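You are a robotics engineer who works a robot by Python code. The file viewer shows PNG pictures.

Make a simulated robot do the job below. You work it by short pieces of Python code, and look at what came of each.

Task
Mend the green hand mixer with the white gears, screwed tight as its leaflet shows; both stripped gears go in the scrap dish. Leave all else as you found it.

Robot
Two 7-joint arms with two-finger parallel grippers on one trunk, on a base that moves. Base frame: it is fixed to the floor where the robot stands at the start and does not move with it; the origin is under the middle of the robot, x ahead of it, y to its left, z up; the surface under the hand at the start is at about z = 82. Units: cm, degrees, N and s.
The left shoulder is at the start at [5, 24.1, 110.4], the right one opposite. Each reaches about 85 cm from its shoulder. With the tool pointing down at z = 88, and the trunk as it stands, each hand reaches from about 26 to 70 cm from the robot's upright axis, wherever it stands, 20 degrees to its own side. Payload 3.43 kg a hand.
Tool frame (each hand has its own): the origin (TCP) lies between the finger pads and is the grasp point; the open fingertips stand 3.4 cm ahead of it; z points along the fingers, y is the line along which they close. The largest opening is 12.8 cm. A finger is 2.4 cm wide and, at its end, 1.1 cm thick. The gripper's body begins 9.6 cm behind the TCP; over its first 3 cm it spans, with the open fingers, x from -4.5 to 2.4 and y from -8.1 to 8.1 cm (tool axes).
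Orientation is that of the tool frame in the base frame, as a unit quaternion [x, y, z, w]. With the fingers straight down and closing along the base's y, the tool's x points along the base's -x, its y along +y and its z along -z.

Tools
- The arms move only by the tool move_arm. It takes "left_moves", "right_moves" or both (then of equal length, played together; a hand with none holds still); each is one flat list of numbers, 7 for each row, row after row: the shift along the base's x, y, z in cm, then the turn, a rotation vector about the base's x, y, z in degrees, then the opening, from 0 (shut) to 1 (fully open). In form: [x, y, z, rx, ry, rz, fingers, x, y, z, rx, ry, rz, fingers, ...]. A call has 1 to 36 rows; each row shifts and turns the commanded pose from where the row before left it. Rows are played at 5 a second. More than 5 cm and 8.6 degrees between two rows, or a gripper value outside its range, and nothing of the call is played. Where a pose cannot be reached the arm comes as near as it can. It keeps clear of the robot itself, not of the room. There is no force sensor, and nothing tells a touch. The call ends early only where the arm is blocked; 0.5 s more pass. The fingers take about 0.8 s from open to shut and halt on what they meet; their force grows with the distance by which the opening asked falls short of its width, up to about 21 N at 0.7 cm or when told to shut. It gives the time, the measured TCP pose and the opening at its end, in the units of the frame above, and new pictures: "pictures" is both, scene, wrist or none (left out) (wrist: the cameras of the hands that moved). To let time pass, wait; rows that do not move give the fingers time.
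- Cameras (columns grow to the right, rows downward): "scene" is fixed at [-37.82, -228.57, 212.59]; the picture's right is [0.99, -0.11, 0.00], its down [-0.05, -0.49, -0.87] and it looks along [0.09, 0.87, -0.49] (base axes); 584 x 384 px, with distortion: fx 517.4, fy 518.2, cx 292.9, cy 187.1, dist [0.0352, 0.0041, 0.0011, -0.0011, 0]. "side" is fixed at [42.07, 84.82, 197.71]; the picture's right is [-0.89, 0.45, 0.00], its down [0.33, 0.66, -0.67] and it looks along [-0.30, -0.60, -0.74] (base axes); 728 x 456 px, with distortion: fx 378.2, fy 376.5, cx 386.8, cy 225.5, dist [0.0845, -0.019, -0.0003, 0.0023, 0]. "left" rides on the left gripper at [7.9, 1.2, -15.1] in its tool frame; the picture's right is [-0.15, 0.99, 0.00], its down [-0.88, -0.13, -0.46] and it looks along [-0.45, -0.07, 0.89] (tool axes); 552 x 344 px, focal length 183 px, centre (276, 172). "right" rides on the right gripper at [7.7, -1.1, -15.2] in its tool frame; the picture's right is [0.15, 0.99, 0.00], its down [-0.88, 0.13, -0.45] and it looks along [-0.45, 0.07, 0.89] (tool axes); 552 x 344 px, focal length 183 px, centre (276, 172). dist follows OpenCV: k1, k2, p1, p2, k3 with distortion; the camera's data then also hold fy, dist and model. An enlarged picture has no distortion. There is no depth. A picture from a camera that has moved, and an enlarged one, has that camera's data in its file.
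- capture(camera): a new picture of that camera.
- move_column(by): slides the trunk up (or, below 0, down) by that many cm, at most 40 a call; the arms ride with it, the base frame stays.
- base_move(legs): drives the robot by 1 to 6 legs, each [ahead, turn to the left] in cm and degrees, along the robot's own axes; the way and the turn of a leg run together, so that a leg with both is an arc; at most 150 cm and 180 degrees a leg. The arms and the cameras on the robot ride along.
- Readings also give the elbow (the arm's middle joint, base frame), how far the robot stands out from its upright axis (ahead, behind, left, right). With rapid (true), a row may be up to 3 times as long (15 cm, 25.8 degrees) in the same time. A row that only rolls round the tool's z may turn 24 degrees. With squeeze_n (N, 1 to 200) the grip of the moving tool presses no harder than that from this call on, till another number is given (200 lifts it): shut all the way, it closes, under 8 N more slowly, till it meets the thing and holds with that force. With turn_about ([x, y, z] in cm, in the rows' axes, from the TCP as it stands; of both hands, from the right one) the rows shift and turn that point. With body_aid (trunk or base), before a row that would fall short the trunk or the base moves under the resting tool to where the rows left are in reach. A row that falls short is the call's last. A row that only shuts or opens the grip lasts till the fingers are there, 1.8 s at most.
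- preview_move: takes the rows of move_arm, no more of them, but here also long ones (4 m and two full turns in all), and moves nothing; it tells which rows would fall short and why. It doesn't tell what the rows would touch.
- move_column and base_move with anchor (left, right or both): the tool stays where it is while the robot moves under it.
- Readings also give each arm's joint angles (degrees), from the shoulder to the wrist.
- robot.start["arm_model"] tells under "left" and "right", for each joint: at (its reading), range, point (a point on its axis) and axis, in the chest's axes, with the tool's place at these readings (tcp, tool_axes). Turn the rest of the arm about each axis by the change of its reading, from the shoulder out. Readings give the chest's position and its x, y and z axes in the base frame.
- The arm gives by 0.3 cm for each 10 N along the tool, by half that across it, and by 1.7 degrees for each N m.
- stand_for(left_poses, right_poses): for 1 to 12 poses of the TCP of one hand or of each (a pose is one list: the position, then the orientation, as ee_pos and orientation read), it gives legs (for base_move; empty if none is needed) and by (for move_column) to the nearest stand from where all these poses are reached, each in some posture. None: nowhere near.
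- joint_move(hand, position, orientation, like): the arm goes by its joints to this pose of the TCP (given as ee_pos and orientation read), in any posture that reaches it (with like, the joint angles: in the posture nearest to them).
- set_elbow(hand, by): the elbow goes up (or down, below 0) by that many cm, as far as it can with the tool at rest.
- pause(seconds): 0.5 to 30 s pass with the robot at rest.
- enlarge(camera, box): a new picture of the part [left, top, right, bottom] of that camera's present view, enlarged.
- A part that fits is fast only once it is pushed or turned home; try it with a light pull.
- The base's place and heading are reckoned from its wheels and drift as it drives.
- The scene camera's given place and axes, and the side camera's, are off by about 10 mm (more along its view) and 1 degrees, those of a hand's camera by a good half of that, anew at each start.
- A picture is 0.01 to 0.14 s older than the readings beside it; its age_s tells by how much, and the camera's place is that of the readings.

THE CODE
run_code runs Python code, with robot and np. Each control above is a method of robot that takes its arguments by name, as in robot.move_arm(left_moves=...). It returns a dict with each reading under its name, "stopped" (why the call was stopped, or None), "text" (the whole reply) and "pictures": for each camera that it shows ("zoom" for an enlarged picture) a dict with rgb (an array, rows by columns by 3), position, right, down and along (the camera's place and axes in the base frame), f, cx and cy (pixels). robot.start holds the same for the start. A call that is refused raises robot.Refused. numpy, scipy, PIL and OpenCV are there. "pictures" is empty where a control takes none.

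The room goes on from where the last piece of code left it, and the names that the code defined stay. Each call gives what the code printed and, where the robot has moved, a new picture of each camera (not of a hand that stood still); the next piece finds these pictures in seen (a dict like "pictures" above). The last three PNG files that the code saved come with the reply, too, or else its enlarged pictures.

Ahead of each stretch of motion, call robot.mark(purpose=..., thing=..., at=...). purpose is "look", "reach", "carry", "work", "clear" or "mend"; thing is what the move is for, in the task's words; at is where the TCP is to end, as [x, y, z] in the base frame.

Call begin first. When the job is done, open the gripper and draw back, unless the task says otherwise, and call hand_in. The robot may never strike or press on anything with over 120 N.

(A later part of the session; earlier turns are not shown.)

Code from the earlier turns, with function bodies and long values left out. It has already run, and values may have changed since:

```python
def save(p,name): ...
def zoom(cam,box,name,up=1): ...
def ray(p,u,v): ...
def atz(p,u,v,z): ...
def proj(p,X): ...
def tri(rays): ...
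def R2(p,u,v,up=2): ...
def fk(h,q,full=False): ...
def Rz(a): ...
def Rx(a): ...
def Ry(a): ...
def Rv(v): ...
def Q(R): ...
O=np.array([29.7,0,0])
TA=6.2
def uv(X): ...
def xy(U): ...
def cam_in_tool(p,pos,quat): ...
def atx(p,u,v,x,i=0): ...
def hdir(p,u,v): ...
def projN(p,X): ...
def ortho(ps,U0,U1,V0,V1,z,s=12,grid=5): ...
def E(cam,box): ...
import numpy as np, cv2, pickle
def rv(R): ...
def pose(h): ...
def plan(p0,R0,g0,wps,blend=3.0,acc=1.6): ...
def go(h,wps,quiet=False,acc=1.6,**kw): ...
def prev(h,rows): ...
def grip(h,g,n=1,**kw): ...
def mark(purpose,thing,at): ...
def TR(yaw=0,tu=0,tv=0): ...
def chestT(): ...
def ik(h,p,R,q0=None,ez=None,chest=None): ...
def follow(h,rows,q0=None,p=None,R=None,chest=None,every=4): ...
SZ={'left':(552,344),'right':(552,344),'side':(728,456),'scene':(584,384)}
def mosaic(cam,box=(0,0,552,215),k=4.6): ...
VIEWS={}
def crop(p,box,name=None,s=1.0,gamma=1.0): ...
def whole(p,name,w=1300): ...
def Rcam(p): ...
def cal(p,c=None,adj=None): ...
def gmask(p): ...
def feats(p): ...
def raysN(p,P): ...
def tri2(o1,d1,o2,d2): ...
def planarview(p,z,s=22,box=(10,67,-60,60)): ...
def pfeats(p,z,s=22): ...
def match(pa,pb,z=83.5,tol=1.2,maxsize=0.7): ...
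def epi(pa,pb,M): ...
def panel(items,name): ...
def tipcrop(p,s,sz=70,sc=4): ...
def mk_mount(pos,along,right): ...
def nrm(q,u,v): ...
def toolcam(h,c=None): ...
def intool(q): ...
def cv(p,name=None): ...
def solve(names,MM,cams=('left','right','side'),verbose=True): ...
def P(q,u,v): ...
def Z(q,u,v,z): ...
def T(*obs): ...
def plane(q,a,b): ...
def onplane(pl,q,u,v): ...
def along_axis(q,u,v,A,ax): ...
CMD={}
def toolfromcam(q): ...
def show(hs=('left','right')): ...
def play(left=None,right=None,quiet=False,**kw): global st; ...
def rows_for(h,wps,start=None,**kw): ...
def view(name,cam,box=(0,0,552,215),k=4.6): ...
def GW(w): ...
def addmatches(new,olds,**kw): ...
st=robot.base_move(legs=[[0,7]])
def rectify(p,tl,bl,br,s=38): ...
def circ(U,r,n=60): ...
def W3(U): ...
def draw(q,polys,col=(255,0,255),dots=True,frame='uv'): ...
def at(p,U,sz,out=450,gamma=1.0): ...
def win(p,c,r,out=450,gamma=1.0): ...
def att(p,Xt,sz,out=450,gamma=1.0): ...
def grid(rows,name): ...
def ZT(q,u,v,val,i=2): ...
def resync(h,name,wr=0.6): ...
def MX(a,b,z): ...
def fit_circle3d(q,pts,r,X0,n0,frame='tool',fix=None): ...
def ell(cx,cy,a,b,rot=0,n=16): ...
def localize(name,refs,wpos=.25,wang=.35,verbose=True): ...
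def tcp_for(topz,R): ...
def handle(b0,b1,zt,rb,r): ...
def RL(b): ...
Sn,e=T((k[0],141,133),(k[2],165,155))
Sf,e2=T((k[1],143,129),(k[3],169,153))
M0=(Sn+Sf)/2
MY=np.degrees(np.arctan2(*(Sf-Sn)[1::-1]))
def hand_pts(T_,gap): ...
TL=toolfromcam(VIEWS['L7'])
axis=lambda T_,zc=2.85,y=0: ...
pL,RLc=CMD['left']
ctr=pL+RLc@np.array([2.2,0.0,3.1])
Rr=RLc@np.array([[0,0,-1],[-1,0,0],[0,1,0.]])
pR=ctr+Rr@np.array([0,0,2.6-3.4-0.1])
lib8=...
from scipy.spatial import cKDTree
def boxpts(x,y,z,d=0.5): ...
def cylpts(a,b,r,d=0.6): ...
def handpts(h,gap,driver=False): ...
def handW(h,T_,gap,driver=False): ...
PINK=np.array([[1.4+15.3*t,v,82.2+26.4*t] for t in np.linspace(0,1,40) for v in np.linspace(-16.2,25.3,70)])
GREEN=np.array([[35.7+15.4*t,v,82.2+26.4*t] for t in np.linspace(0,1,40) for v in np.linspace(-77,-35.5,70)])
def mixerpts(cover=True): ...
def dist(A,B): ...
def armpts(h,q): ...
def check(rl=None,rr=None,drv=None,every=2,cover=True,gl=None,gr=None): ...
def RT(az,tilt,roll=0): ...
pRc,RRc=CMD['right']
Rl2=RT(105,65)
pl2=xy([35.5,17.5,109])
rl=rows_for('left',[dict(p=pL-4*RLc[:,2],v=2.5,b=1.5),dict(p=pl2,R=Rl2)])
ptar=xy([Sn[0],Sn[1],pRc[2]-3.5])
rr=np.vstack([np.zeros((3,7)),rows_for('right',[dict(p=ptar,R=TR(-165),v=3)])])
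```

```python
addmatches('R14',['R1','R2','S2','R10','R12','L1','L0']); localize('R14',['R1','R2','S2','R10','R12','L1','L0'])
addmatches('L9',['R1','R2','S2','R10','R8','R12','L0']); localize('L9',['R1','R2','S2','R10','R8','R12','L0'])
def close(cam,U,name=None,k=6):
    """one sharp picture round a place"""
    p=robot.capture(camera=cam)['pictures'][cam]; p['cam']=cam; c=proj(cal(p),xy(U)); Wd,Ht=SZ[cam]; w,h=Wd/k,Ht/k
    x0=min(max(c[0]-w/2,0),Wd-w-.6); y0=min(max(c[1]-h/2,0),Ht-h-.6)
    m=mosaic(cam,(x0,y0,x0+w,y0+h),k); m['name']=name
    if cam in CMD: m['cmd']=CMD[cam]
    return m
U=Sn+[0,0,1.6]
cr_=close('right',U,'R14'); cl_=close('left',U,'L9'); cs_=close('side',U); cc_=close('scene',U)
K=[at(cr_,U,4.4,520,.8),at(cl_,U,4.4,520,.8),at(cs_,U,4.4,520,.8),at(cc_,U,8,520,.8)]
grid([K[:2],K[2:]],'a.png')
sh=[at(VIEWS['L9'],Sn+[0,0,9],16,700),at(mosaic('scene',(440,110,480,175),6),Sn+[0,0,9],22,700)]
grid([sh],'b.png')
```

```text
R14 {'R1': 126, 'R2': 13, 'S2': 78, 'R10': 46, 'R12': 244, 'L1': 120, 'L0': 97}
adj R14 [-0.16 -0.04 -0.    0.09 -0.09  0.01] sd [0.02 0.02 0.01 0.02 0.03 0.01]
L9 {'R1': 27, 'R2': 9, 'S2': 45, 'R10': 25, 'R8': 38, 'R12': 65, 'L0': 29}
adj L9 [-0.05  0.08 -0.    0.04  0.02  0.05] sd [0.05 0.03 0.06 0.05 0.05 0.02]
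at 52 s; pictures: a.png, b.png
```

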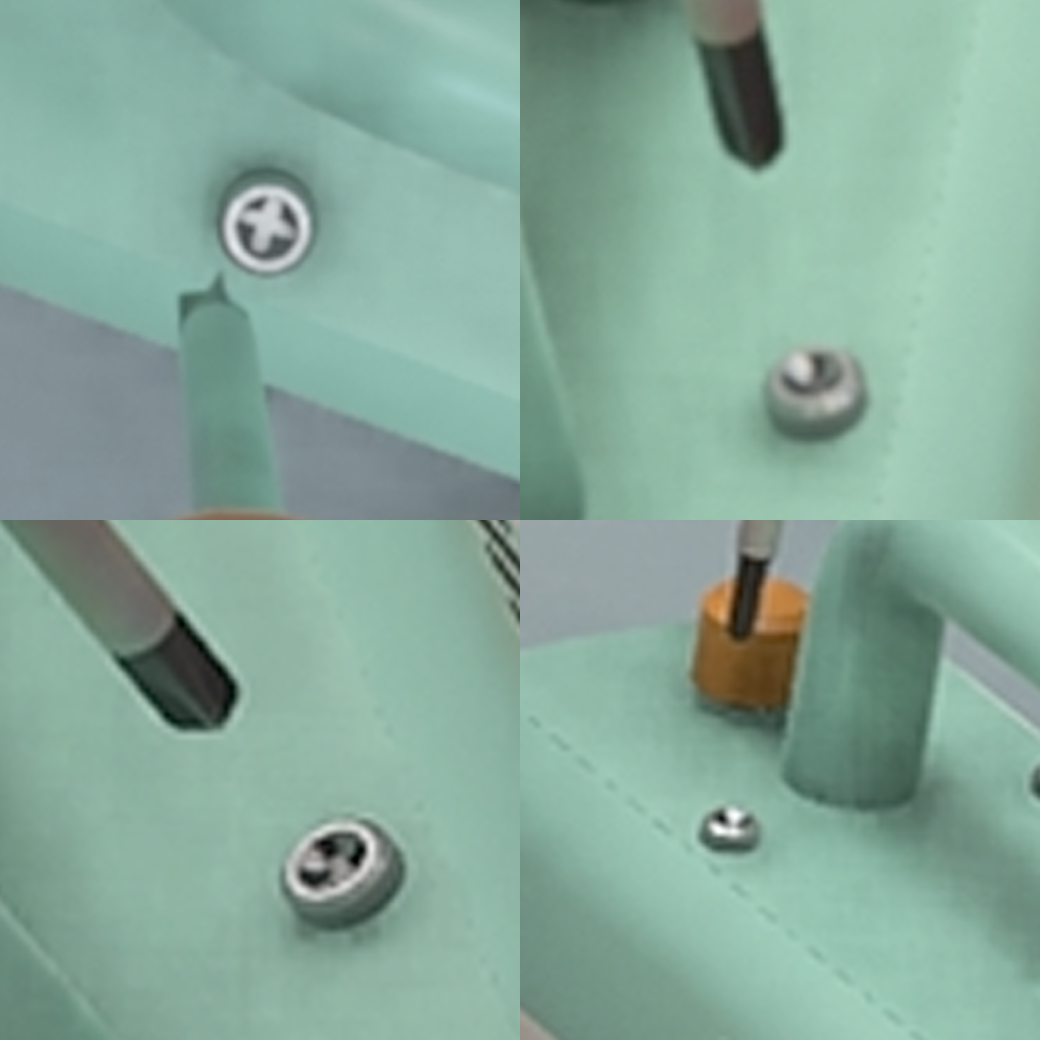

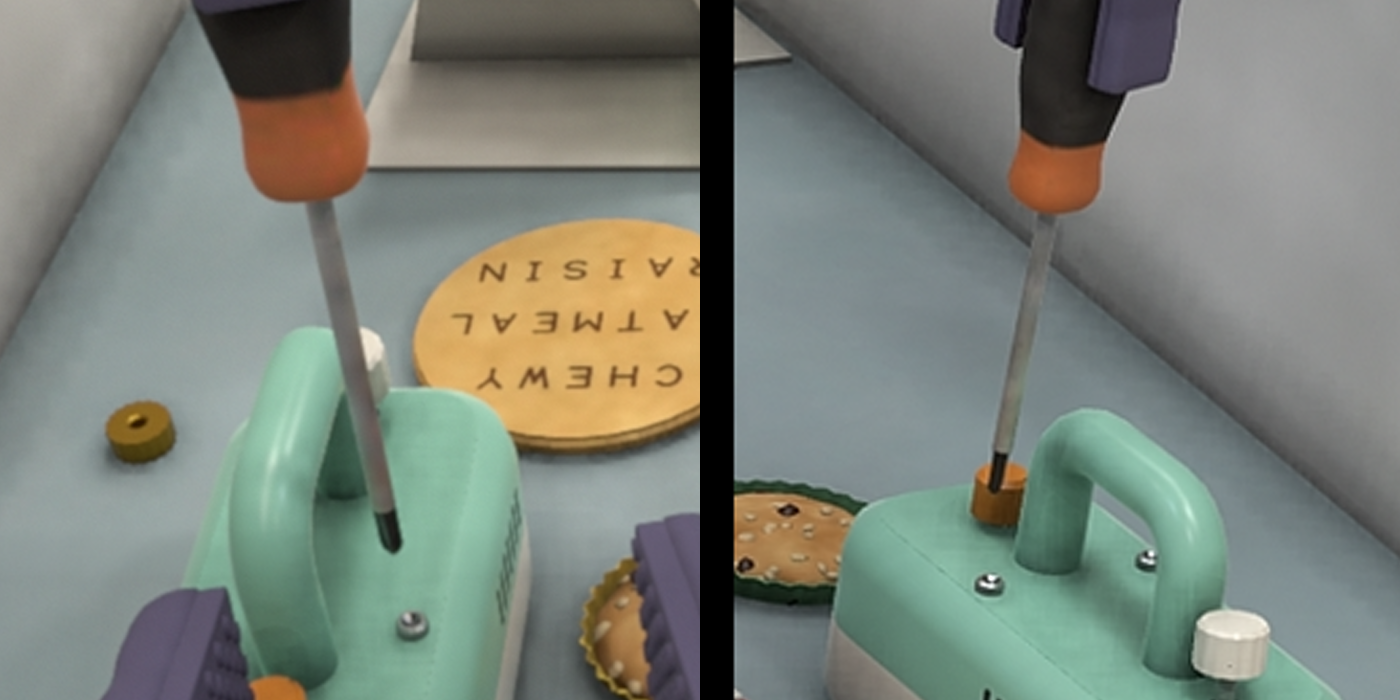

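```python
def anchored(q,uvpix,U):
    """camera shifted so that the known place U falls on this pixel"""
    c=dict(cv(q)); o,d=ray(c,*uvpix); X=xy(U); sh_=(X-o)-d*((X-o)@d); c['position']=o+sh_; c['cal']=True; return c,sh_
Sn2,e=T((K[0],268,226),(K[1],293,371),(K[2],333,341)); print('screw',Sn2,e)
Sn=Sn2
KA=[anchored(K[i],px,Sn) for i,px in enumerate([(268,226),(293,371),(333,341),(211,298)])]; print([s for _,s in KA]); KA=[c for c,_ in KA]
tip,e=T((KA[1],238,170),(KA[2],215,208),(KA[3],219,121)); print('tip',tip,tip-Sn,e)
SCENE_SH=KA[3]['position']-K[3]['position']
s1=dict(cv(sh[1])); s1['position']=s1['position']+SCENE_SH
pls=[plane(KA[0],(213,315),(238,510)),plane(sh[0],(319,203),(386,508)),plane(KA[2],(147,115),(52,0)),plane(s1,(346,214),(301,452))]
for n,d in pls: print(Rz(-TA)@n,n@xy(tip)-d)
N=np.array([pls[i][0] for i in (0,1,3)]); dvec=np.linalg.svd(N)[2][-1]; dvec*=-np.sign(dvec[2]); print('shaft dir',Rz(-TA)@dvec,N@dvec)
tp,tR=toolfromcam(VIEWS['R14']); print('tcp',uv(tp),'tool z',(Rz(-TA)@tR[:,2]).round(4).tolist())
print('tip in tool',tR.T@(xy(tip)-tp),'dir in tool',(tR.T@dvec).round(4).tolist(),(Rz(-TA)@dvec).round(4).tolist())
print('tip in right pic',proj(KA[0],xy(tip)),[proj(KA[0],xy(tip)-s*dvec) for s in (.35,1.2,5)])
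for px in [(222,272),(180,298)]:
    w=Z(KA[0],*px,tip[2]+.35)-uv(xy(tip)-.35*dvec); print('wing',w,np.degrees(np.arctan2(w[1],w[0])))
```

```text
screw [43.3  -3.13 89.28] [0.022, 0.042, 0.031]
[array([-0.02, -0.01,  0.  ]), array([ 0.01,  0.03, -0.02]), array([ 0.01, -0.02,  0.02]), array([ 0.45, -0.55, -0.62])]
tip [43.23 -2.67 92.12] [-0.07  0.46  2.84] [0.009, 0.028, 0.022]
[-0.51  0.86  0.04] -0.0370027755824438
[ 0.94  0.35 -0.  ] 0.08225456945197607
[-0.97 -0.25  0.  ] -0.0345252935285032
[-0.85  0.53  0.02] -0.03810676023611137
shaft dir [-0.01  0.03 -1.  ] [-0.01  0.    0.01]
tcp [ 43.42  -3.22 111.01] tool z [0.0005, -0.0004, -1.0]
tip in tool [-0.05 -0.59 18.89] dir in tool [-0.0013, -0.0328, 0.9995] [-0.0093, 0.0309, -0.9995]
tip in right pic [213.95 286.76] [array([214.97, 296.84]), array([217.52, 322.08]), array([230.48, 450.25])]
wing [0.21 0.03 0.  ] 7.411350761322179
wing [-0.12  0.26  0.  ] 115.64690419557185
at 52 s; pictures: none, as the robot has not moved
```

```python
lib9=r'''
def set_driver(tp,tR,tipW,dW,wing):
    global TIP,DIRT,RD0,WING0
    TIP=tR.T@(tipW-tp); DIRT=tR.T@dW; c=np.cross(dW,[0,0,-1]); RD0=Rv(np.degrees(c))@tR; WING0=wing
def dpose(U,phi):
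    R=Rz(phi-WING0)@RD0; return xy(U)-R@TIP,R
def dstate():
    p,R=CMD['right']; return uv(p+R@TIP)
def drows(seq):
    """seq: list of (tip place, wing angle), one per row"""
    p,R=CMD['right']; rows=[]
    for U,phi in seq:
        p2,R2_=dpose(U,phi); rows.append(np.r_[p2-p,rv(R2_@R.T),0]); p,R=p2,R2_
    return np.array(rows)
def look4(U,sz=3,cams=('right','left','side','scene'),out=380,lname=None):
    K=[]
    for c in cams:
        m=close(c,U,lname if c=='left' else None)
        if c=='scene': m['position']=m['position']+SCENE_SH
        K.append(at(m,U,sz*(1.3 if c=='scene' else 1),out,.8))
    return K
'''
open('/workdir/lib9.py','w').write(lib9); exec(lib9)
CMD['right']=(tp,tR)
set_driver(tp,tR,xy(tip),dvec,10.0)
PHI=MY
p_,R_=dpose(Sn+[0,0,.4],PHI)
go('right',[dict(p=p_,R=R_,v=1.0,w=3)])
K=look4(Sn+[0,0,.3],2.4,out=500,lname='L9'); grid([K[:2],K[2:]],'a.png')
```

```text
right cmd [ 43.32  -3.1  108.58] read-cmd [-0.02  0.13  0.02] [ 0.13  0.08 -0.12] gap 2.94 q [110, 29, -106, 75, -73, 90, 47] elb [ 25. -26. 132.]
t 52.7 chest [-14.24   3.7  123.05]
at 53 s; pictures: scene, right, side, a.png
```

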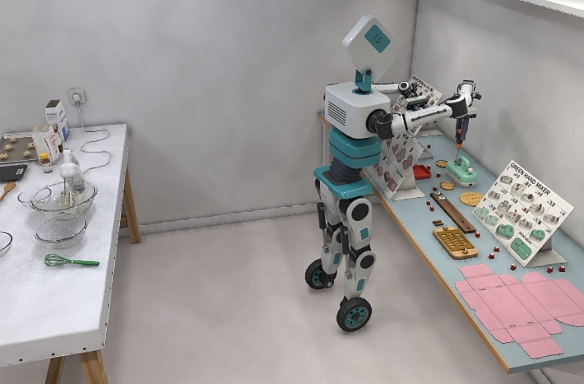

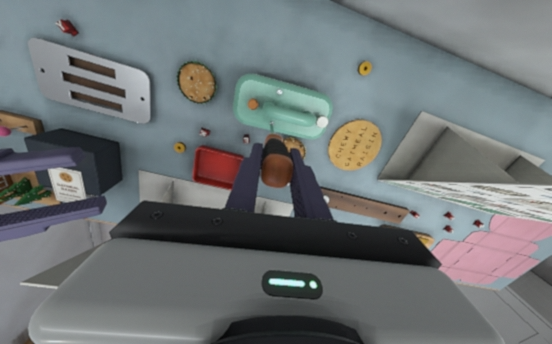

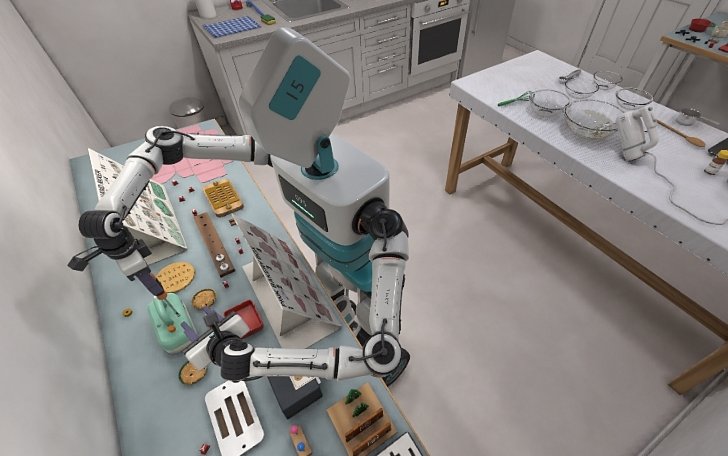

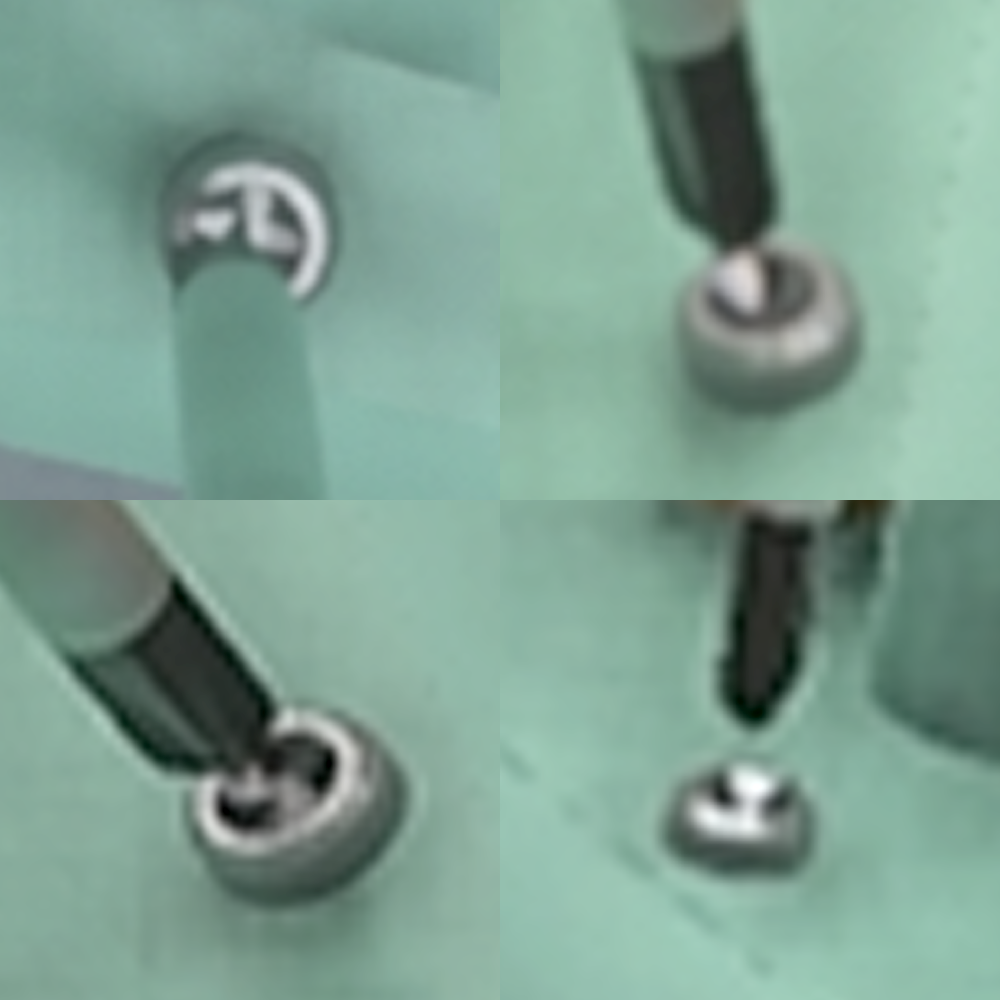

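```python
def offset(K,S,screwpx,shaftpx,tippx=None):
    KA=[anchored(k,px,S)[0] for k,px in zip(K,screwpx)]; A_=[];b_=[]
    for k,px in zip(KA,shaftpx):
        o,d=P(k,*px); o=uv(o); d=Rz(-TA)@d; n=np.array([-d[1],d[0]]); n/=np.linalg.norm(n); A_.append(n); b_.append(n@(o[:2]-S[:2]))
    A_=np.array(A_); x=np.linalg.lstsq(A_,np.array(b_),rcond=None)[0]; print('offset',x.round(3).tolist(),'res',(A_@x-b_).round(3).tolist())
    if tippx:
        zs=[]
        for k,px in zip(KA,tippx):
            if px is None: continue
            o,d=P(k,*px); X,e,s,t=tri2(xy(S+np.r_[x,0]),np.array([[0,0,1.]]),o,d[None]); zs.append(round(float(s[0]),2))
        print('tip above',zs)
    return x
off=offset(K,Sn,[(252,230),(262,288),(277,277),(243,290)],[(240,300),(190,50),(122,115),(280,20)],[None,(235,255),(225,270),(256,228)])
```

```text
offset [0.04, 0.132] res [-0.015, -0.009, -0.003, -0.019]
tip above [0.36, 0.41, 0.37]
at 53 s; pictures: none, as the robot has not moved
```

```python
def shiftcmd(h,d):
    p,R=CMD[h]; CMD[h]=(p+Rz(TA)@np.r_[d,np.zeros(3-len(d))],R)
shiftcmd('right',np.r_[off,-0.02])
mark('work','near screw of the green hand mixer',dpose(Sn+[0,0,-.55],PHI)[0])
play(right=drows([(Sn+[0,0,z],PHI) for z in (.33,.15,-.05,-.25,-.42,-.55)]))
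K=look4(Sn+[0,0,.2],2.4,out=380,lname='L9'); grid([K],'a.png')
```

```text
right cmd [ 43.32  -3.1  107.63] read-cmd [-0.08 -0.18  0.3 ] [ 0.25  0.09 -0.01] gap 2.94 q [110, 29, -106, 75, -73, 89, 48] elb [ 25. -26. 132.]
t 54.1 chest [-14.23   3.7  123.05]
at 54 s; pictures: scene, right, side, a.png
```

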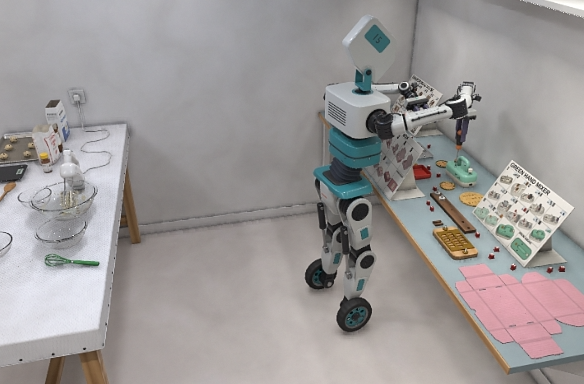

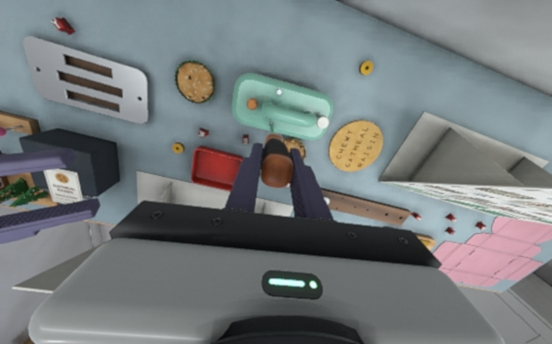

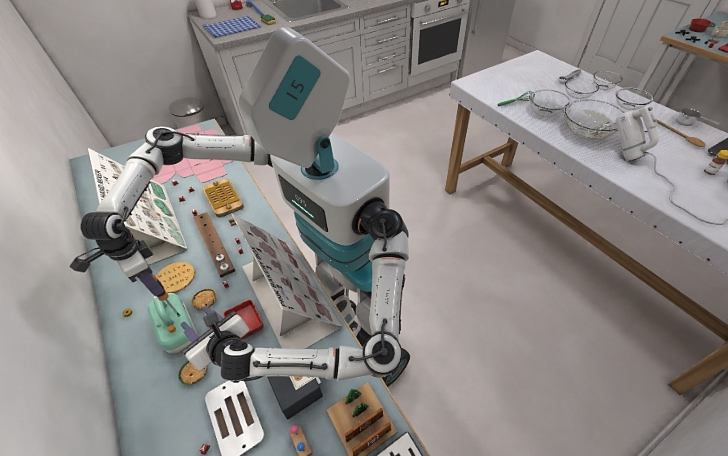

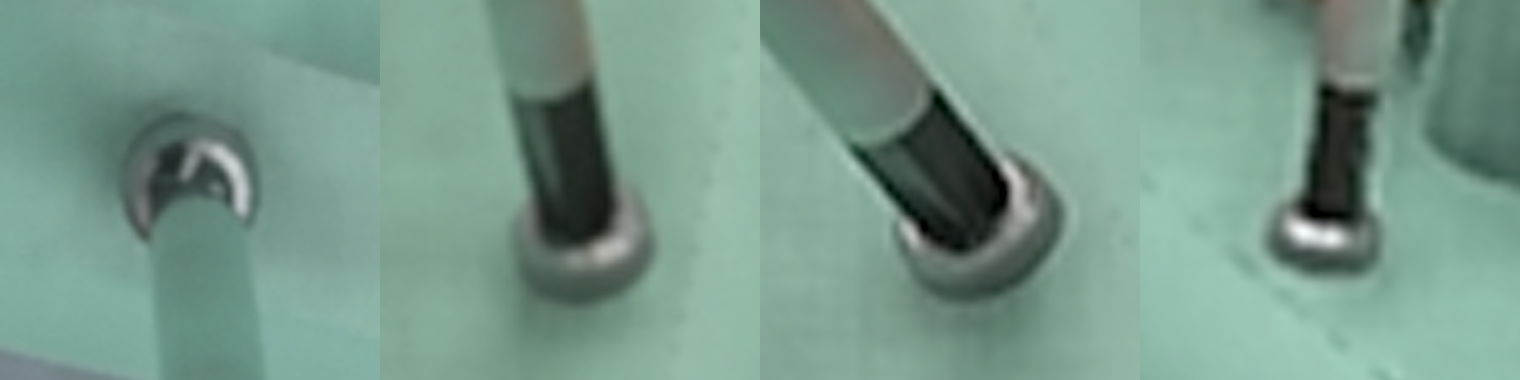

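```python
def pshift(pa,pb,U,sz=2.5,out=120):
    a=cv2.cvtColor(at(pa,U,sz,out)['rgb'],cv2.COLOR_RGB2GRAY); b=cv2.cvtColor(at(pb,U,sz*2,out*2)['rgb'],cv2.COLOR_RGB2GRAY)
    r=cv2.matchTemplate(b,a,cv2.TM_CCOEFF_NORMED); _,m,_,(x,y)=cv2.minMaxLoc(r)
    q=at(pb,U,sz*2,out*2); d=Z(q,x+out/2,y+out/2,U[2])-U
    return d[:2].round(2).tolist(),round(m,2)
def sideview(): 
    m=close('side',MX(0,-2,88)); m['name']=None; return m
SREF=sideview()
def mixer_moved(ref=None):
    cur=sideview(); print('mixer',[pshift(ref or SREF,cur,U) for U in (MX(0,4.2,90.3),MX(2.9,0,89.2),MX(-4.3,-6,86.5),MX(-3.7,6.8,85))]); return cur
ZT0=-.55
seq=[(Sn+[0,0,ZT0],PHI+a) for a in (3,8,15,22.5,30,37.5,43,45)]; PHI+=45
play(right=drows(seq))
cur=mixer_moved()
K=look4(Sn+[0,0,.2],2.4,out=380,lname='L9'); grid([K],'a.png')
```

```text
right cmd [ 43.3   -3.09 107.63] read-cmd [-0.04 -0.11  0.22] [0.12 0.26 0.  ] gap 2.96 q [107, 31, -102, 77, -76, 90, 4] elb [ 24. -27. 131.]
t 56.1 chest [-14.27   3.7  123.05] 
mixer [([-0.0, -0.0], 1.0), ([0.0, -0.0], 1.0), ([0.0, -0.0], 1.0), ([-0.03, -0.03], 0.95)]
at 56 s; pictures: scene, right, side, a.png
```

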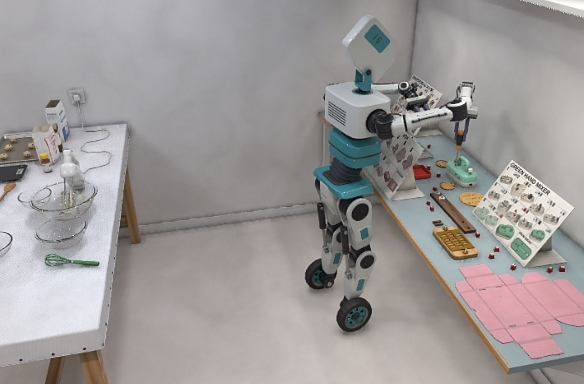

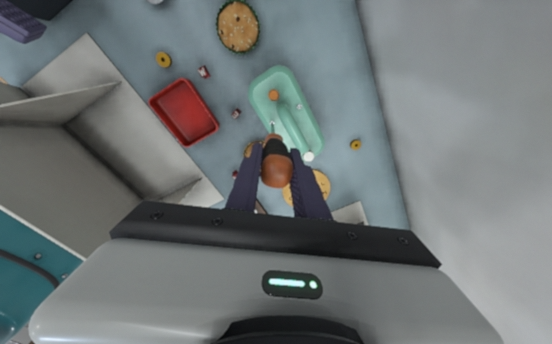

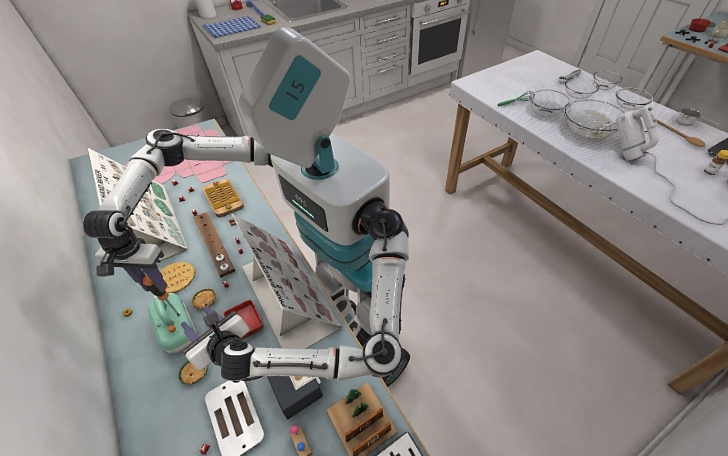

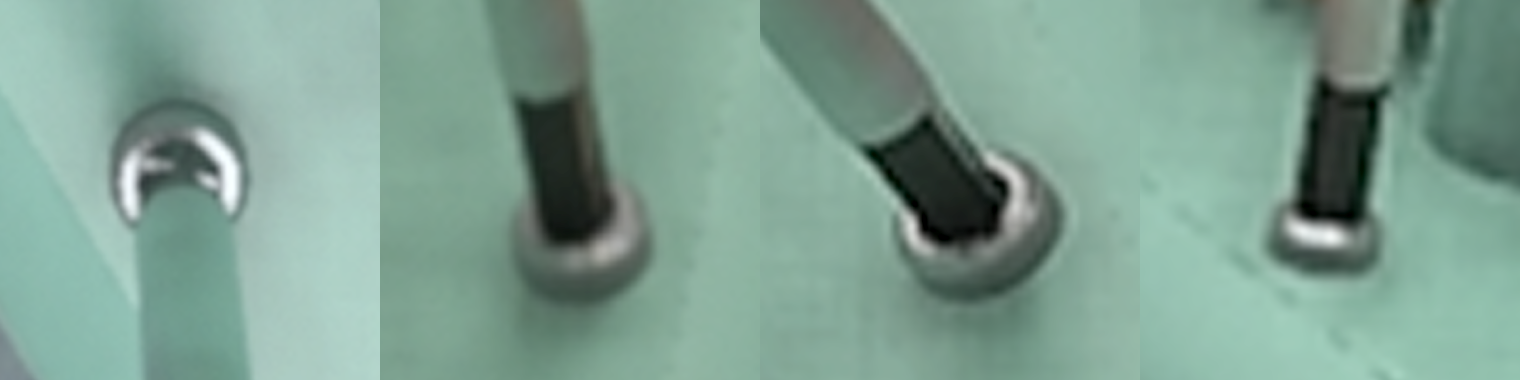

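```python
def ease(total,wmax,first=6):
    n=1
    while True:
        w=np.minimum(wmax,np.minimum(first+np.arange(n)*first*1.2,first+np.arange(n)[::-1]*first*1.2))
        if w.sum()>=abs(total): break
        n+=1
    return np.cumsum(w/w.sum()*total)
def turn(S,z0,z1,da,wmax=20,**kw):
    global PHI
    a=ease(da,wmax); seq=[(S+[0,0,z0+(z1-z0)*x/da],PHI+x) for x in a]
    play(right=drows(seq),**kw); PHI+=da
try:
    turn(Sn,-.55,-.50,160,20); FAST=True
except robot.Refused as e:
    print('refused',e); FAST=False
print(FAST)
```

```text
right cmd [ 43.3   -3.16 107.68] read-cmd [-0.02 -0.17  0.13] [-0.03 -0.49 -0.23] gap 2.93 q [101, 32, -93, 76, -80, 95, -157] elb [ 25. -28. 128.]
t 58.7 chest [-14.28   3.7  123.15] 
True
at 59 s; pictures: scene, right, side
```

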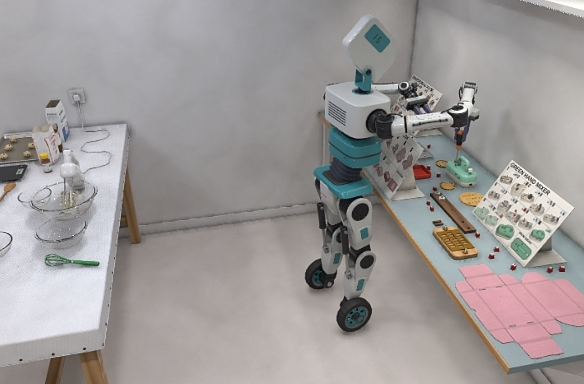

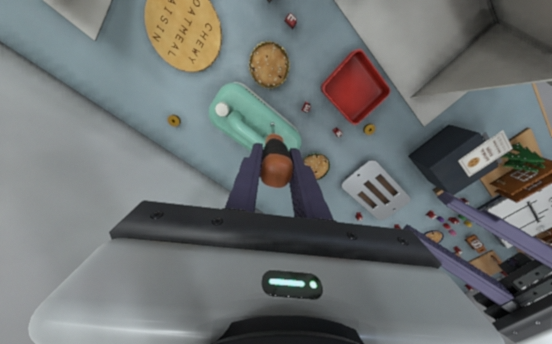

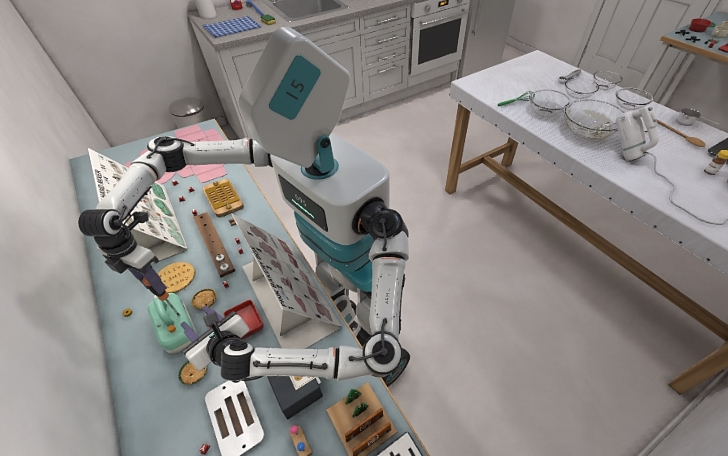

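```python
K0=K
cur=mixer_moved()
K=look4(Sn+[0,0,.2],2.4,out=380,lname='L9'); grid([K0,K],'a.png'); print(st['text'][-420:])
```

```text
mixer [([-0.0, -0.0], 1.0), ([0.0, -0.0], 1.0), ([0.0, -0.0], 1.0), ([-0.01, -0.05], 0.97)]
_finger_gap: 2.93
right_joint angles: [101.2, 32.2, -92.7, 75.9, -80.3, 94.6, -156.7]
right_elbow: [57.83, -24.81, 128.3]
right joints allow a turn about the tool's z of: [340.0, -10.0]
trunk travel left (down, up): [-40.2, -0.1]
robot x, y, heading: [15.25, 2.3, 18.5]
stands out: [59.5, 28.0, 51.0, 45.4]
chest position: [15.1, 2.14, 123.15]
chest axes: [[0.9483, 0.3173, 0.0], [-0.3173, 0.9483, 0.0], [0.0, 0.0, 1.0]]
at 59 s; pictures: a.png
```

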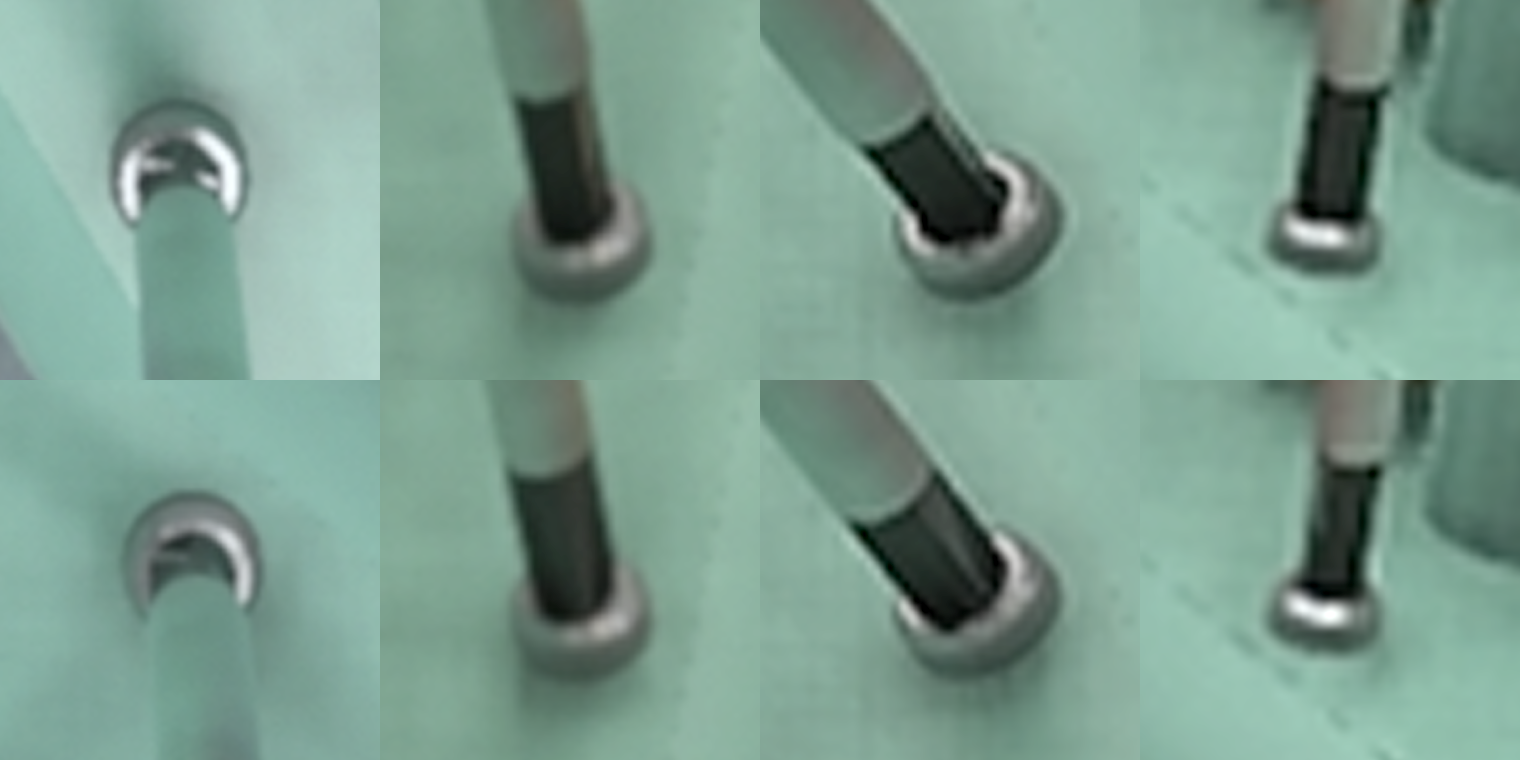

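```python
def back_rows(S,zin,zup,da):
    """lift out, turn back by da; returns the sequence"""
    seq=[(S+[0,0,zin+(zup-zin)*f],PHI) for f in (.4,.85)]
    seq+=[(S+[0,0,zup],PHI+x) for x in ease(da,23.5,8)]
    return seq
RISE=0.04
seq=back_rows(Sn,-.5,.4+RISE,-270); print(len(seq))
play(right=drows(seq)); PHI-=270
K=look4(Sn+[0,0,.3],2.4,out=380,lname='L9'); grid([K],'a.png')
```

```text
16
right cmd [ 43.34  -3.13 108.62] read-cmd [-0.17 -0.04  0.19] [ 0.32  0.28 -0.17] gap 2.93 q [113, 28, -112, 73, -66, 88, 110] elb [ 24. -25. 133.]
t 62.2 chest [-14.15   3.69 123.02]
at 62 s; pictures: scene, right, side, a.png
```

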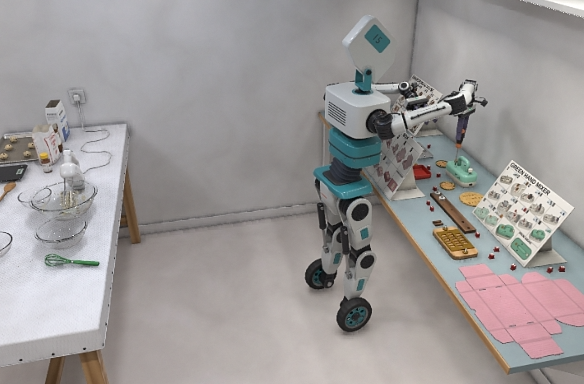

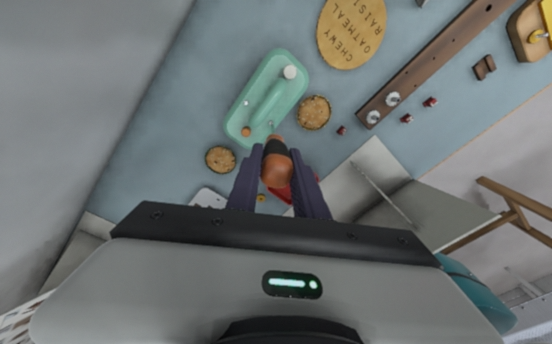

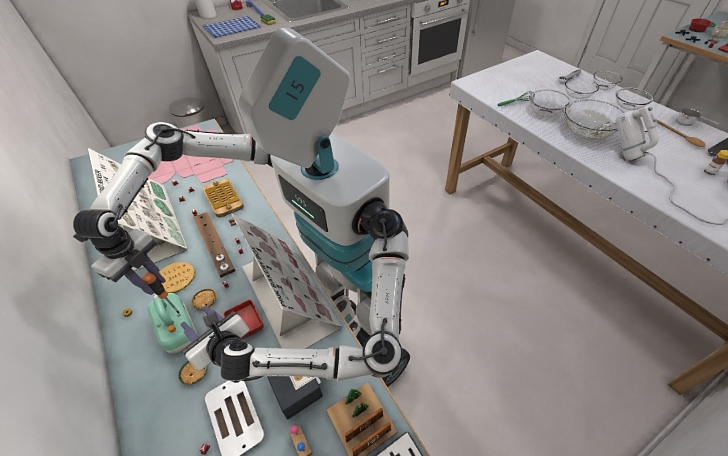

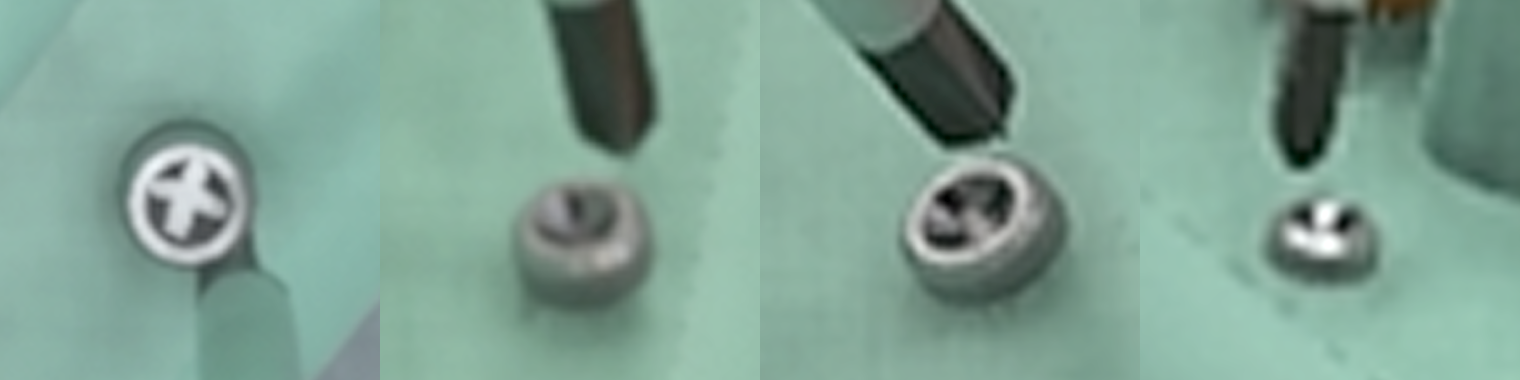

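```python
cur=mixer_moved()
off=offset(K,Sn+[0,0,RISE],[(187,203),(198,215),(210,208),(185,222)],[(244,310),(210,0),(135,22),(185,10)],[None,(245,157),(235,150),(161,168)])
def shaftpic(p,out=400):
    q=att(p,TIP-2*DIRT,3.2,out,.8); return draw(q,[np.array([TIP-s*DIRT for s in (0,.35,1.2,2,3,4,5,6)])],frame='tool')
now=close('right',Sn+[0,0,.3])
def handlepic(p): return att(p,[0,0,2.5],7,400,.7)
now2=mosaic('right',(230,125,322,190),6)
grid([[shaftpic(cr_),shaftpic(K0[0]),shaftpic(now)],[handlepic(VIEWS['R14']),handlepic(now2)]],'a.png')
print('cam-derived tip',uv(toolfromcam(now)[0]+toolfromcam(now)[1]@TIP),'read tip',uv(pose('right')[0]+pose('right')[1]@TIP),'cmd',dstate())
```

```text
mixer [([-0.0, -0.0], 0.98), ([0.0, -0.0], 1.0), ([0.0, -0.0], 0.99), ([-0.01, -0.02], 0.98)]
offset [-0.348, -0.05] res [-0.013, 0.009, -0.027, -0.011]
tip above [0.48, 0.37, 0.56]
cam-derived tip [43.08 -3.01 89.8 ] read tip [43.04 -3.06 89.91] cmd [43.3  -3.13 89.72]
at 62 s; pictures: a.png
```

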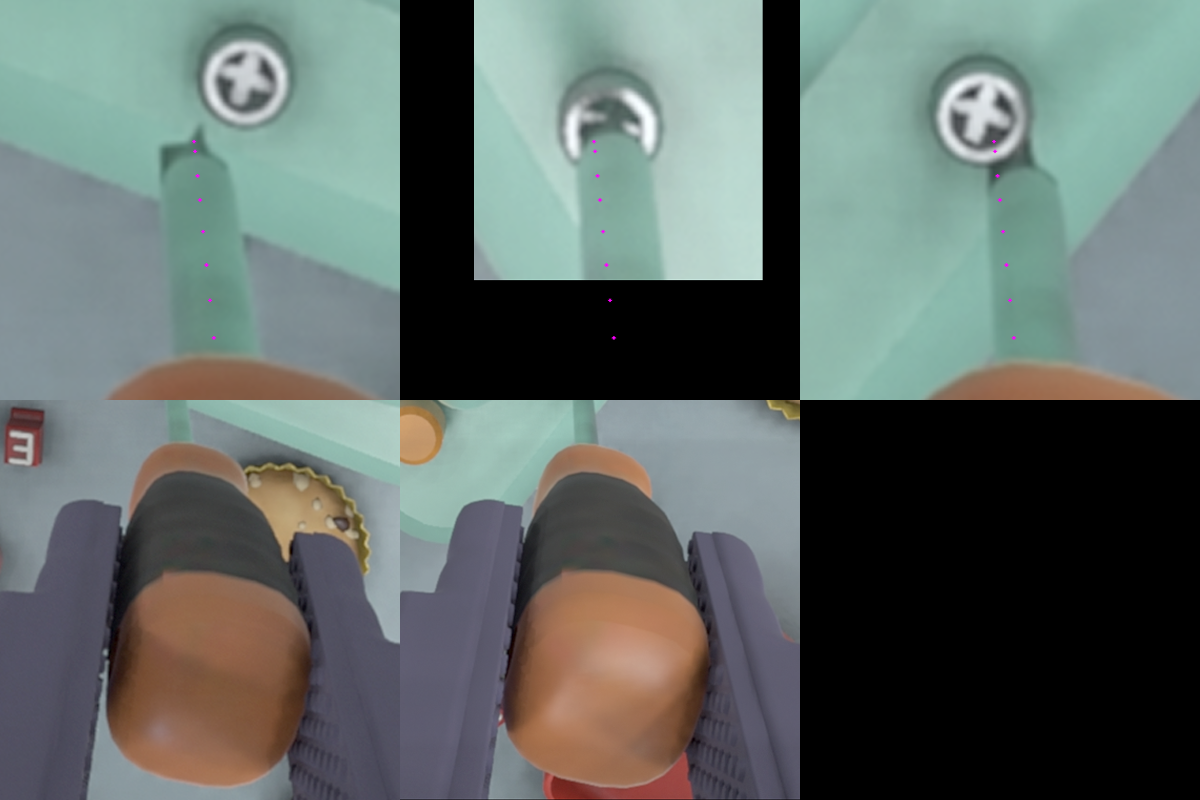

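```python
lib10=r'''
from scipy.ndimage import gaussian_filter1d, gaussian_filter
def vplane(p,S,s0=-1.3,s1=1.3,z0=-0.8,z1=2.6,px=100):
    """picture resampled on the upright plane through S that faces the camera"""
    c=cv(p); d=uv(c['position'])[:2]-S[:2]; d/=np.linalg.norm(d); n=np.array([-d[1],d[0]])
    ss=np.arange(s0,s1,1/px); zs=np.arange(z1,z0,-1/px); SS,ZZ=np.meshgrid(ss,zs)
    X=W3(np.stack([S[0]+SS*n[0],S[1]+SS*n[1],S[2]+ZZ],-1)); a,b=projN(c,X)
    return cv2.remap(p['rgb'],(a-.5).astype(np.float32),(b-.5).astype(np.float32),cv2.INTER_CUBIC,borderMode=cv2.BORDER_REPLICATE),ss,zs,n
def darktip(p,S,za,zb):
    im,ss,zs,n=vplane(p,S); g=im.astype(float).max(2); rows=(zs>za)&(zs<zb); pr=g[rows].mean(0)
    i=np.argmin(gaussian_filter1d(pr,15)); lo=pr[max(0,i-12):i+12].mean()
    l=i; bl=np.median(pr[max(0,i-60):max(1,i-40)]); br=np.median(pr[min(len(pr)-1,i+40):i+60])
    while l>0 and pr[l]<lo+0.62*(bl-lo): l-=1
    r=i
    while r<len(pr)-1 and pr[r]<lo+0.62*(br-lo): r+=1
    return n,(ss[l]+ss[r])/2,ss[r]-ss[l],im
def shaft_y(p):
    """the shaft's sideways place at the tip, in the tool's frame, from the right hand's camera"""
    c=intool(p); ys=np.arange(-1.0,1.0,0.005); S_=np.linspace(1.8,5.2,30)
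    X=TIP[None,None]-S_[:,None,None]*DIRT+(ys[None,:,None]*(1-S_[:,None,None]/18.4))*np.array([0,1,0])
    a,b=projN(c,X); g=cv2.remap(p['rgb'],(a-.5).astype(np.float32),(b-.5).astype(np.float32),cv2.INTER_CUBIC).astype(float)
    d=np.linalg.norm(np.median(gaussian_filter1d(g,5,axis=1,order=1),0),axis=1); best=(0,0,0)
    for w in range(124,148,2):
        sc=np.sqrt(d[:-w]*d[w:]); i=sc.argmax()
        if sc[i]>best[0]: best=(sc[i],(ys[i]+ys[i+w])/2,w*.005)
    return best[1],best[2]
def ringfind(p,S,rad=0.9,px=100):
    """centre of a screw's top ring, on the level of S"""
    g=np.arange(-rad-.6,rad+.6,1/px); A_,B_=np.meshgrid(g,g,indexing='ij'); X=W3(np.stack([S[0]+A_,S[1]+B_,np.full_like(A_,S[2])],-1)); a,b=projN(cv(p),X)
    im=cv2.remap(p['rgb'],(a-.5).astype(np.float32),(b-.5).astype(np.float32),cv2.INTER_CUBIC).astype(np.float32)
    gr=im[...,0]/(im[...,1]+1); t=np.arange(-.6,.6001,1/px); rr=np.hypot(*np.meshgrid(t,t)); tm=(1/(1+np.exp((rr-.39)/.02))).astype(np.float32)
    r=cv2.matchTemplate(gr,tm,cv2.TM_CCOEFF_NORMED); _,m,_,(x,y)=cv2.minMaxLoc(r)
    return np.array([g[y]+.6,g[x]+.6]),m
def headmask(p,S):
    im,ss,zs,n=vplane(p,S,-.9,.9,-1.4,.6,200); f=im.astype(float); return im,ss,zs,f[...,0]/(f[...,1]+1)
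def headz(p,S):
    """lowest edge of the screw's head, as seen, and its middle"""
    im,ss,zs,gr=headmask(p,S); bg=np.median(gr[-30:]); m=gaussian_filter(gr,4)>bg+0.5*(0.97-bg)
    return im,m
'''
open('/workdir/lib10.py','w').write(lib10); exec(lib10)
S=Sn+[0,0,RISE]
pl_=close('left',S,'L9'); pc_=close('scene',S); pc_['position']=pc_['position']+SCENE_SH; ps_=close('side',S)
ims=[]
for p in (pl_,pc_,ps_):
    n,s,w,im=darktip(p,S,.95,1.35); print(p['cam'],n,round(s,3),round(w,2),'manual',round(n@off,3)); ims.append({'rgb':im})
print('shaft y',shaft_y(now),shaft_y(cr_))
print('far ring',ringfind(now,Sf),'near ring',ringfind(now,S))
grid([ims],'a.png')
```

```text
left [-0.94 -0.35] 0.385 0.59 manual 0.343
scene [ 0.85 -0.53] -0.29 0.54 manual -0.269
side [-0.97 -0.25] 0.38 0.6 manual 0.35
shaft y (np.float64(0.21000000000000113), 0.73) (np.float64(8.326672684688674e-16), 0.73)
far ring (array([-0.08,  0.02]), 0.9805561900138855) near ring (array([-0.11,  0.11]), 0.9762572050094604)
at 62 s; pictures: a.png
```

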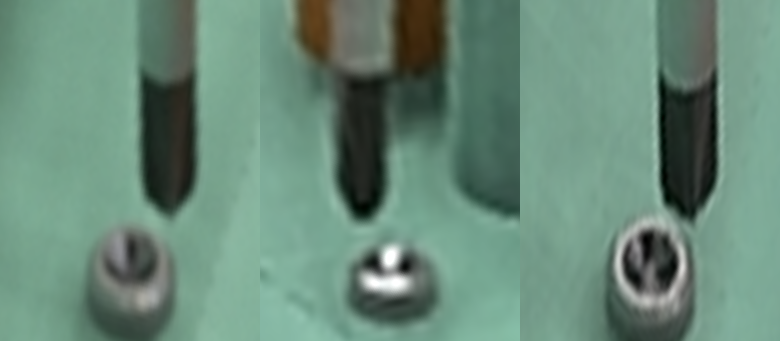

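```python
lib11=r'''
def scene_close(U):
    p=close('scene',U); p['position']=p['position']+SCENE_SH; return p
def head_ref(p,S):
    im,ss,zs,n=vplane(p,S,-.55,.55,-.8,-.05,200); return im.astype(np.float32)
def head_rise(p,S,ref):
    im,ss,zs,n=vplane(p,S,-.85,.85,-1.1,.25,200); r=cv2.matchTemplate(im.astype(np.float32),ref,cv2.TM_CCOEFF_NORMED); _,m,_,(x,y)=cv2.minMaxLoc(r)
    return (60-y)/200,(x-60)/200,m
def set_rock(dy,dx=0):
    global TIP,DIRT,RD0
    piv=TIP-18.4*DIRT; TIP=TIP+[dx,dy,0]; DIRT=(TIP-piv)/np.linalg.norm(TIP-piv); RD0=Rv(np.degrees(np.cross(RD0@DIRT,[0,0,-1])))@RD0
LOG=[]
def hover_fix(S0,other,use_scene=True,apply=True,zh=.4):
    """tip hovering over the screw: measure the screw's rise and the tip's offset"""
    global RISE
    S=S0+[0,0,RISE]; pl=close('left',S,LNAME); dz,ds,m=head_rise(pl,S,HREF)
    RISE+=dz; S=S0+[0,0,RISE]; zt=dstate()[2]-S[2]
    pr=close('right',(S+other)/2); dy,w=shaft_y(pr)
    A_=[];b_=[];ims=[]
    n,s,wd,im=darktip(pl,S,zt+.55,zt+.95); A_.append(n); b_.append(s-ds); ims.append({'rgb':im})
    if use_scene:
        n,s,wd,im=darktip(scene_close(S),S,zt+.55,zt+.95); A_.append(n); b_.append(s); ims.append({'rgb':im})
    ro,rm=ringfind(pr,other); tp,tR=toolfromcam(pr); tw=uv(tp+tR@(TIP+[0,dy,0]))[:2]-ro-S[:2]
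    d=uv(cv(pr)['position'])[:2]-S[:2]; d/=np.linalg.norm(d); n=np.array([-d[1],d[0]]); A_.append(n); b_.append(n@tw)
    A_.append(d*.3); b_.append(.3*d@tw)
    A_=np.array(A_); b_=np.array(b_); x=np.linalg.lstsq(A_,b_,rcond=None)[0]
    ims.append(at(pr,S,2.6,340,.8))
    print('rise %.3f (m %.2f, ds %.2f) rock %.2f off'%(RISE,m,ds,dy),x.round(2),'res',(A_@x-b_).round(2),'ring',ro.round(2),round(rm,2))
    LOG.append(ims)
    if apply:
        set_rock(dy); shiftcmd('right',x+S[:2]-dstate()[:2])
    return x,np.abs(A_@x-b_).max()
def stroke(S0,da,dz,press=.55,back=True,wmax=22,**kw):
    global PHI,RISE
    S=S0+[0,0,RISE]; seq=[(S+[0,0,z],PHI) for z in (.3,.02,-.3,-press)]
    seq+=[(S+[0,0,-press+dz*x/da],PHI+x) for x in ease(da,wmax)]; PHI+=da; RISE+=dz; S=S0+[0,0,RISE]
    if back: seq+=back_rows(S,-press,.4,-back*np.sign(da)*(270 if back is True else 1)); PHI=seq[-1][1]
    play(right=drows(seq),quiet=True,**kw)
'''
open('/workdir/lib11.py','w').write(lib11); exec(lib11)
LNAME='L9'; HREF=head_ref(pl_,Sn+[0,0,RISE]); TURNED={'n':205,'f':0}
x,e=hover_fix(Sn,Sf)
for i in range(2):
    assert e<.12 and np.linalg.norm(x)<.6
    stroke(Sn,270,.055); TURNED['n']+=270
    x,e=hover_fix(Sn,Sf)
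mixer_moved(); show(['right']); grid(LOG[-3:],'a.png')
```

```text
rise 0.040 (m 1.00, ds 0.00) rock 0.23 off [-0.37 -0.03] res [-0.03 -0.01 -0.02 -0.01] ring [-0.08  0.03] 0.98
rise 0.070 (m 0.93, ds -0.01) rock 0.21 off [ 0.04 -0.28] res [-0.03 -0.02 -0.02  0.03] ring [ 0.04 -0.05] 0.98
rise 0.320 (m 0.95, ds -0.07) rock 0.03 off [-0.14  0.02] res [-0.02 -0.02 -0.01  0.04] ring [ 0.01 -0.03] 0.98
mixer [([-0.0, -0.0], 0.99), ([0.0, -0.0], 1.0), ([0.0, -0.0], 1.0), ([-0.05, -0.05], 0.89)]
right cmd [ 43.21  -3.1  108.69] read-cmd [-0.03 -0.08  0.01] [ 0.49  0.05 -0.16] gap 2.9 q [114, 29, -113, 75, -66, 86, 110] elb [ 24. -26. 134.]
t 77.1 chest [-14.     3.54 123.01]
at 77 s; pictures: scene, side, a.png
```

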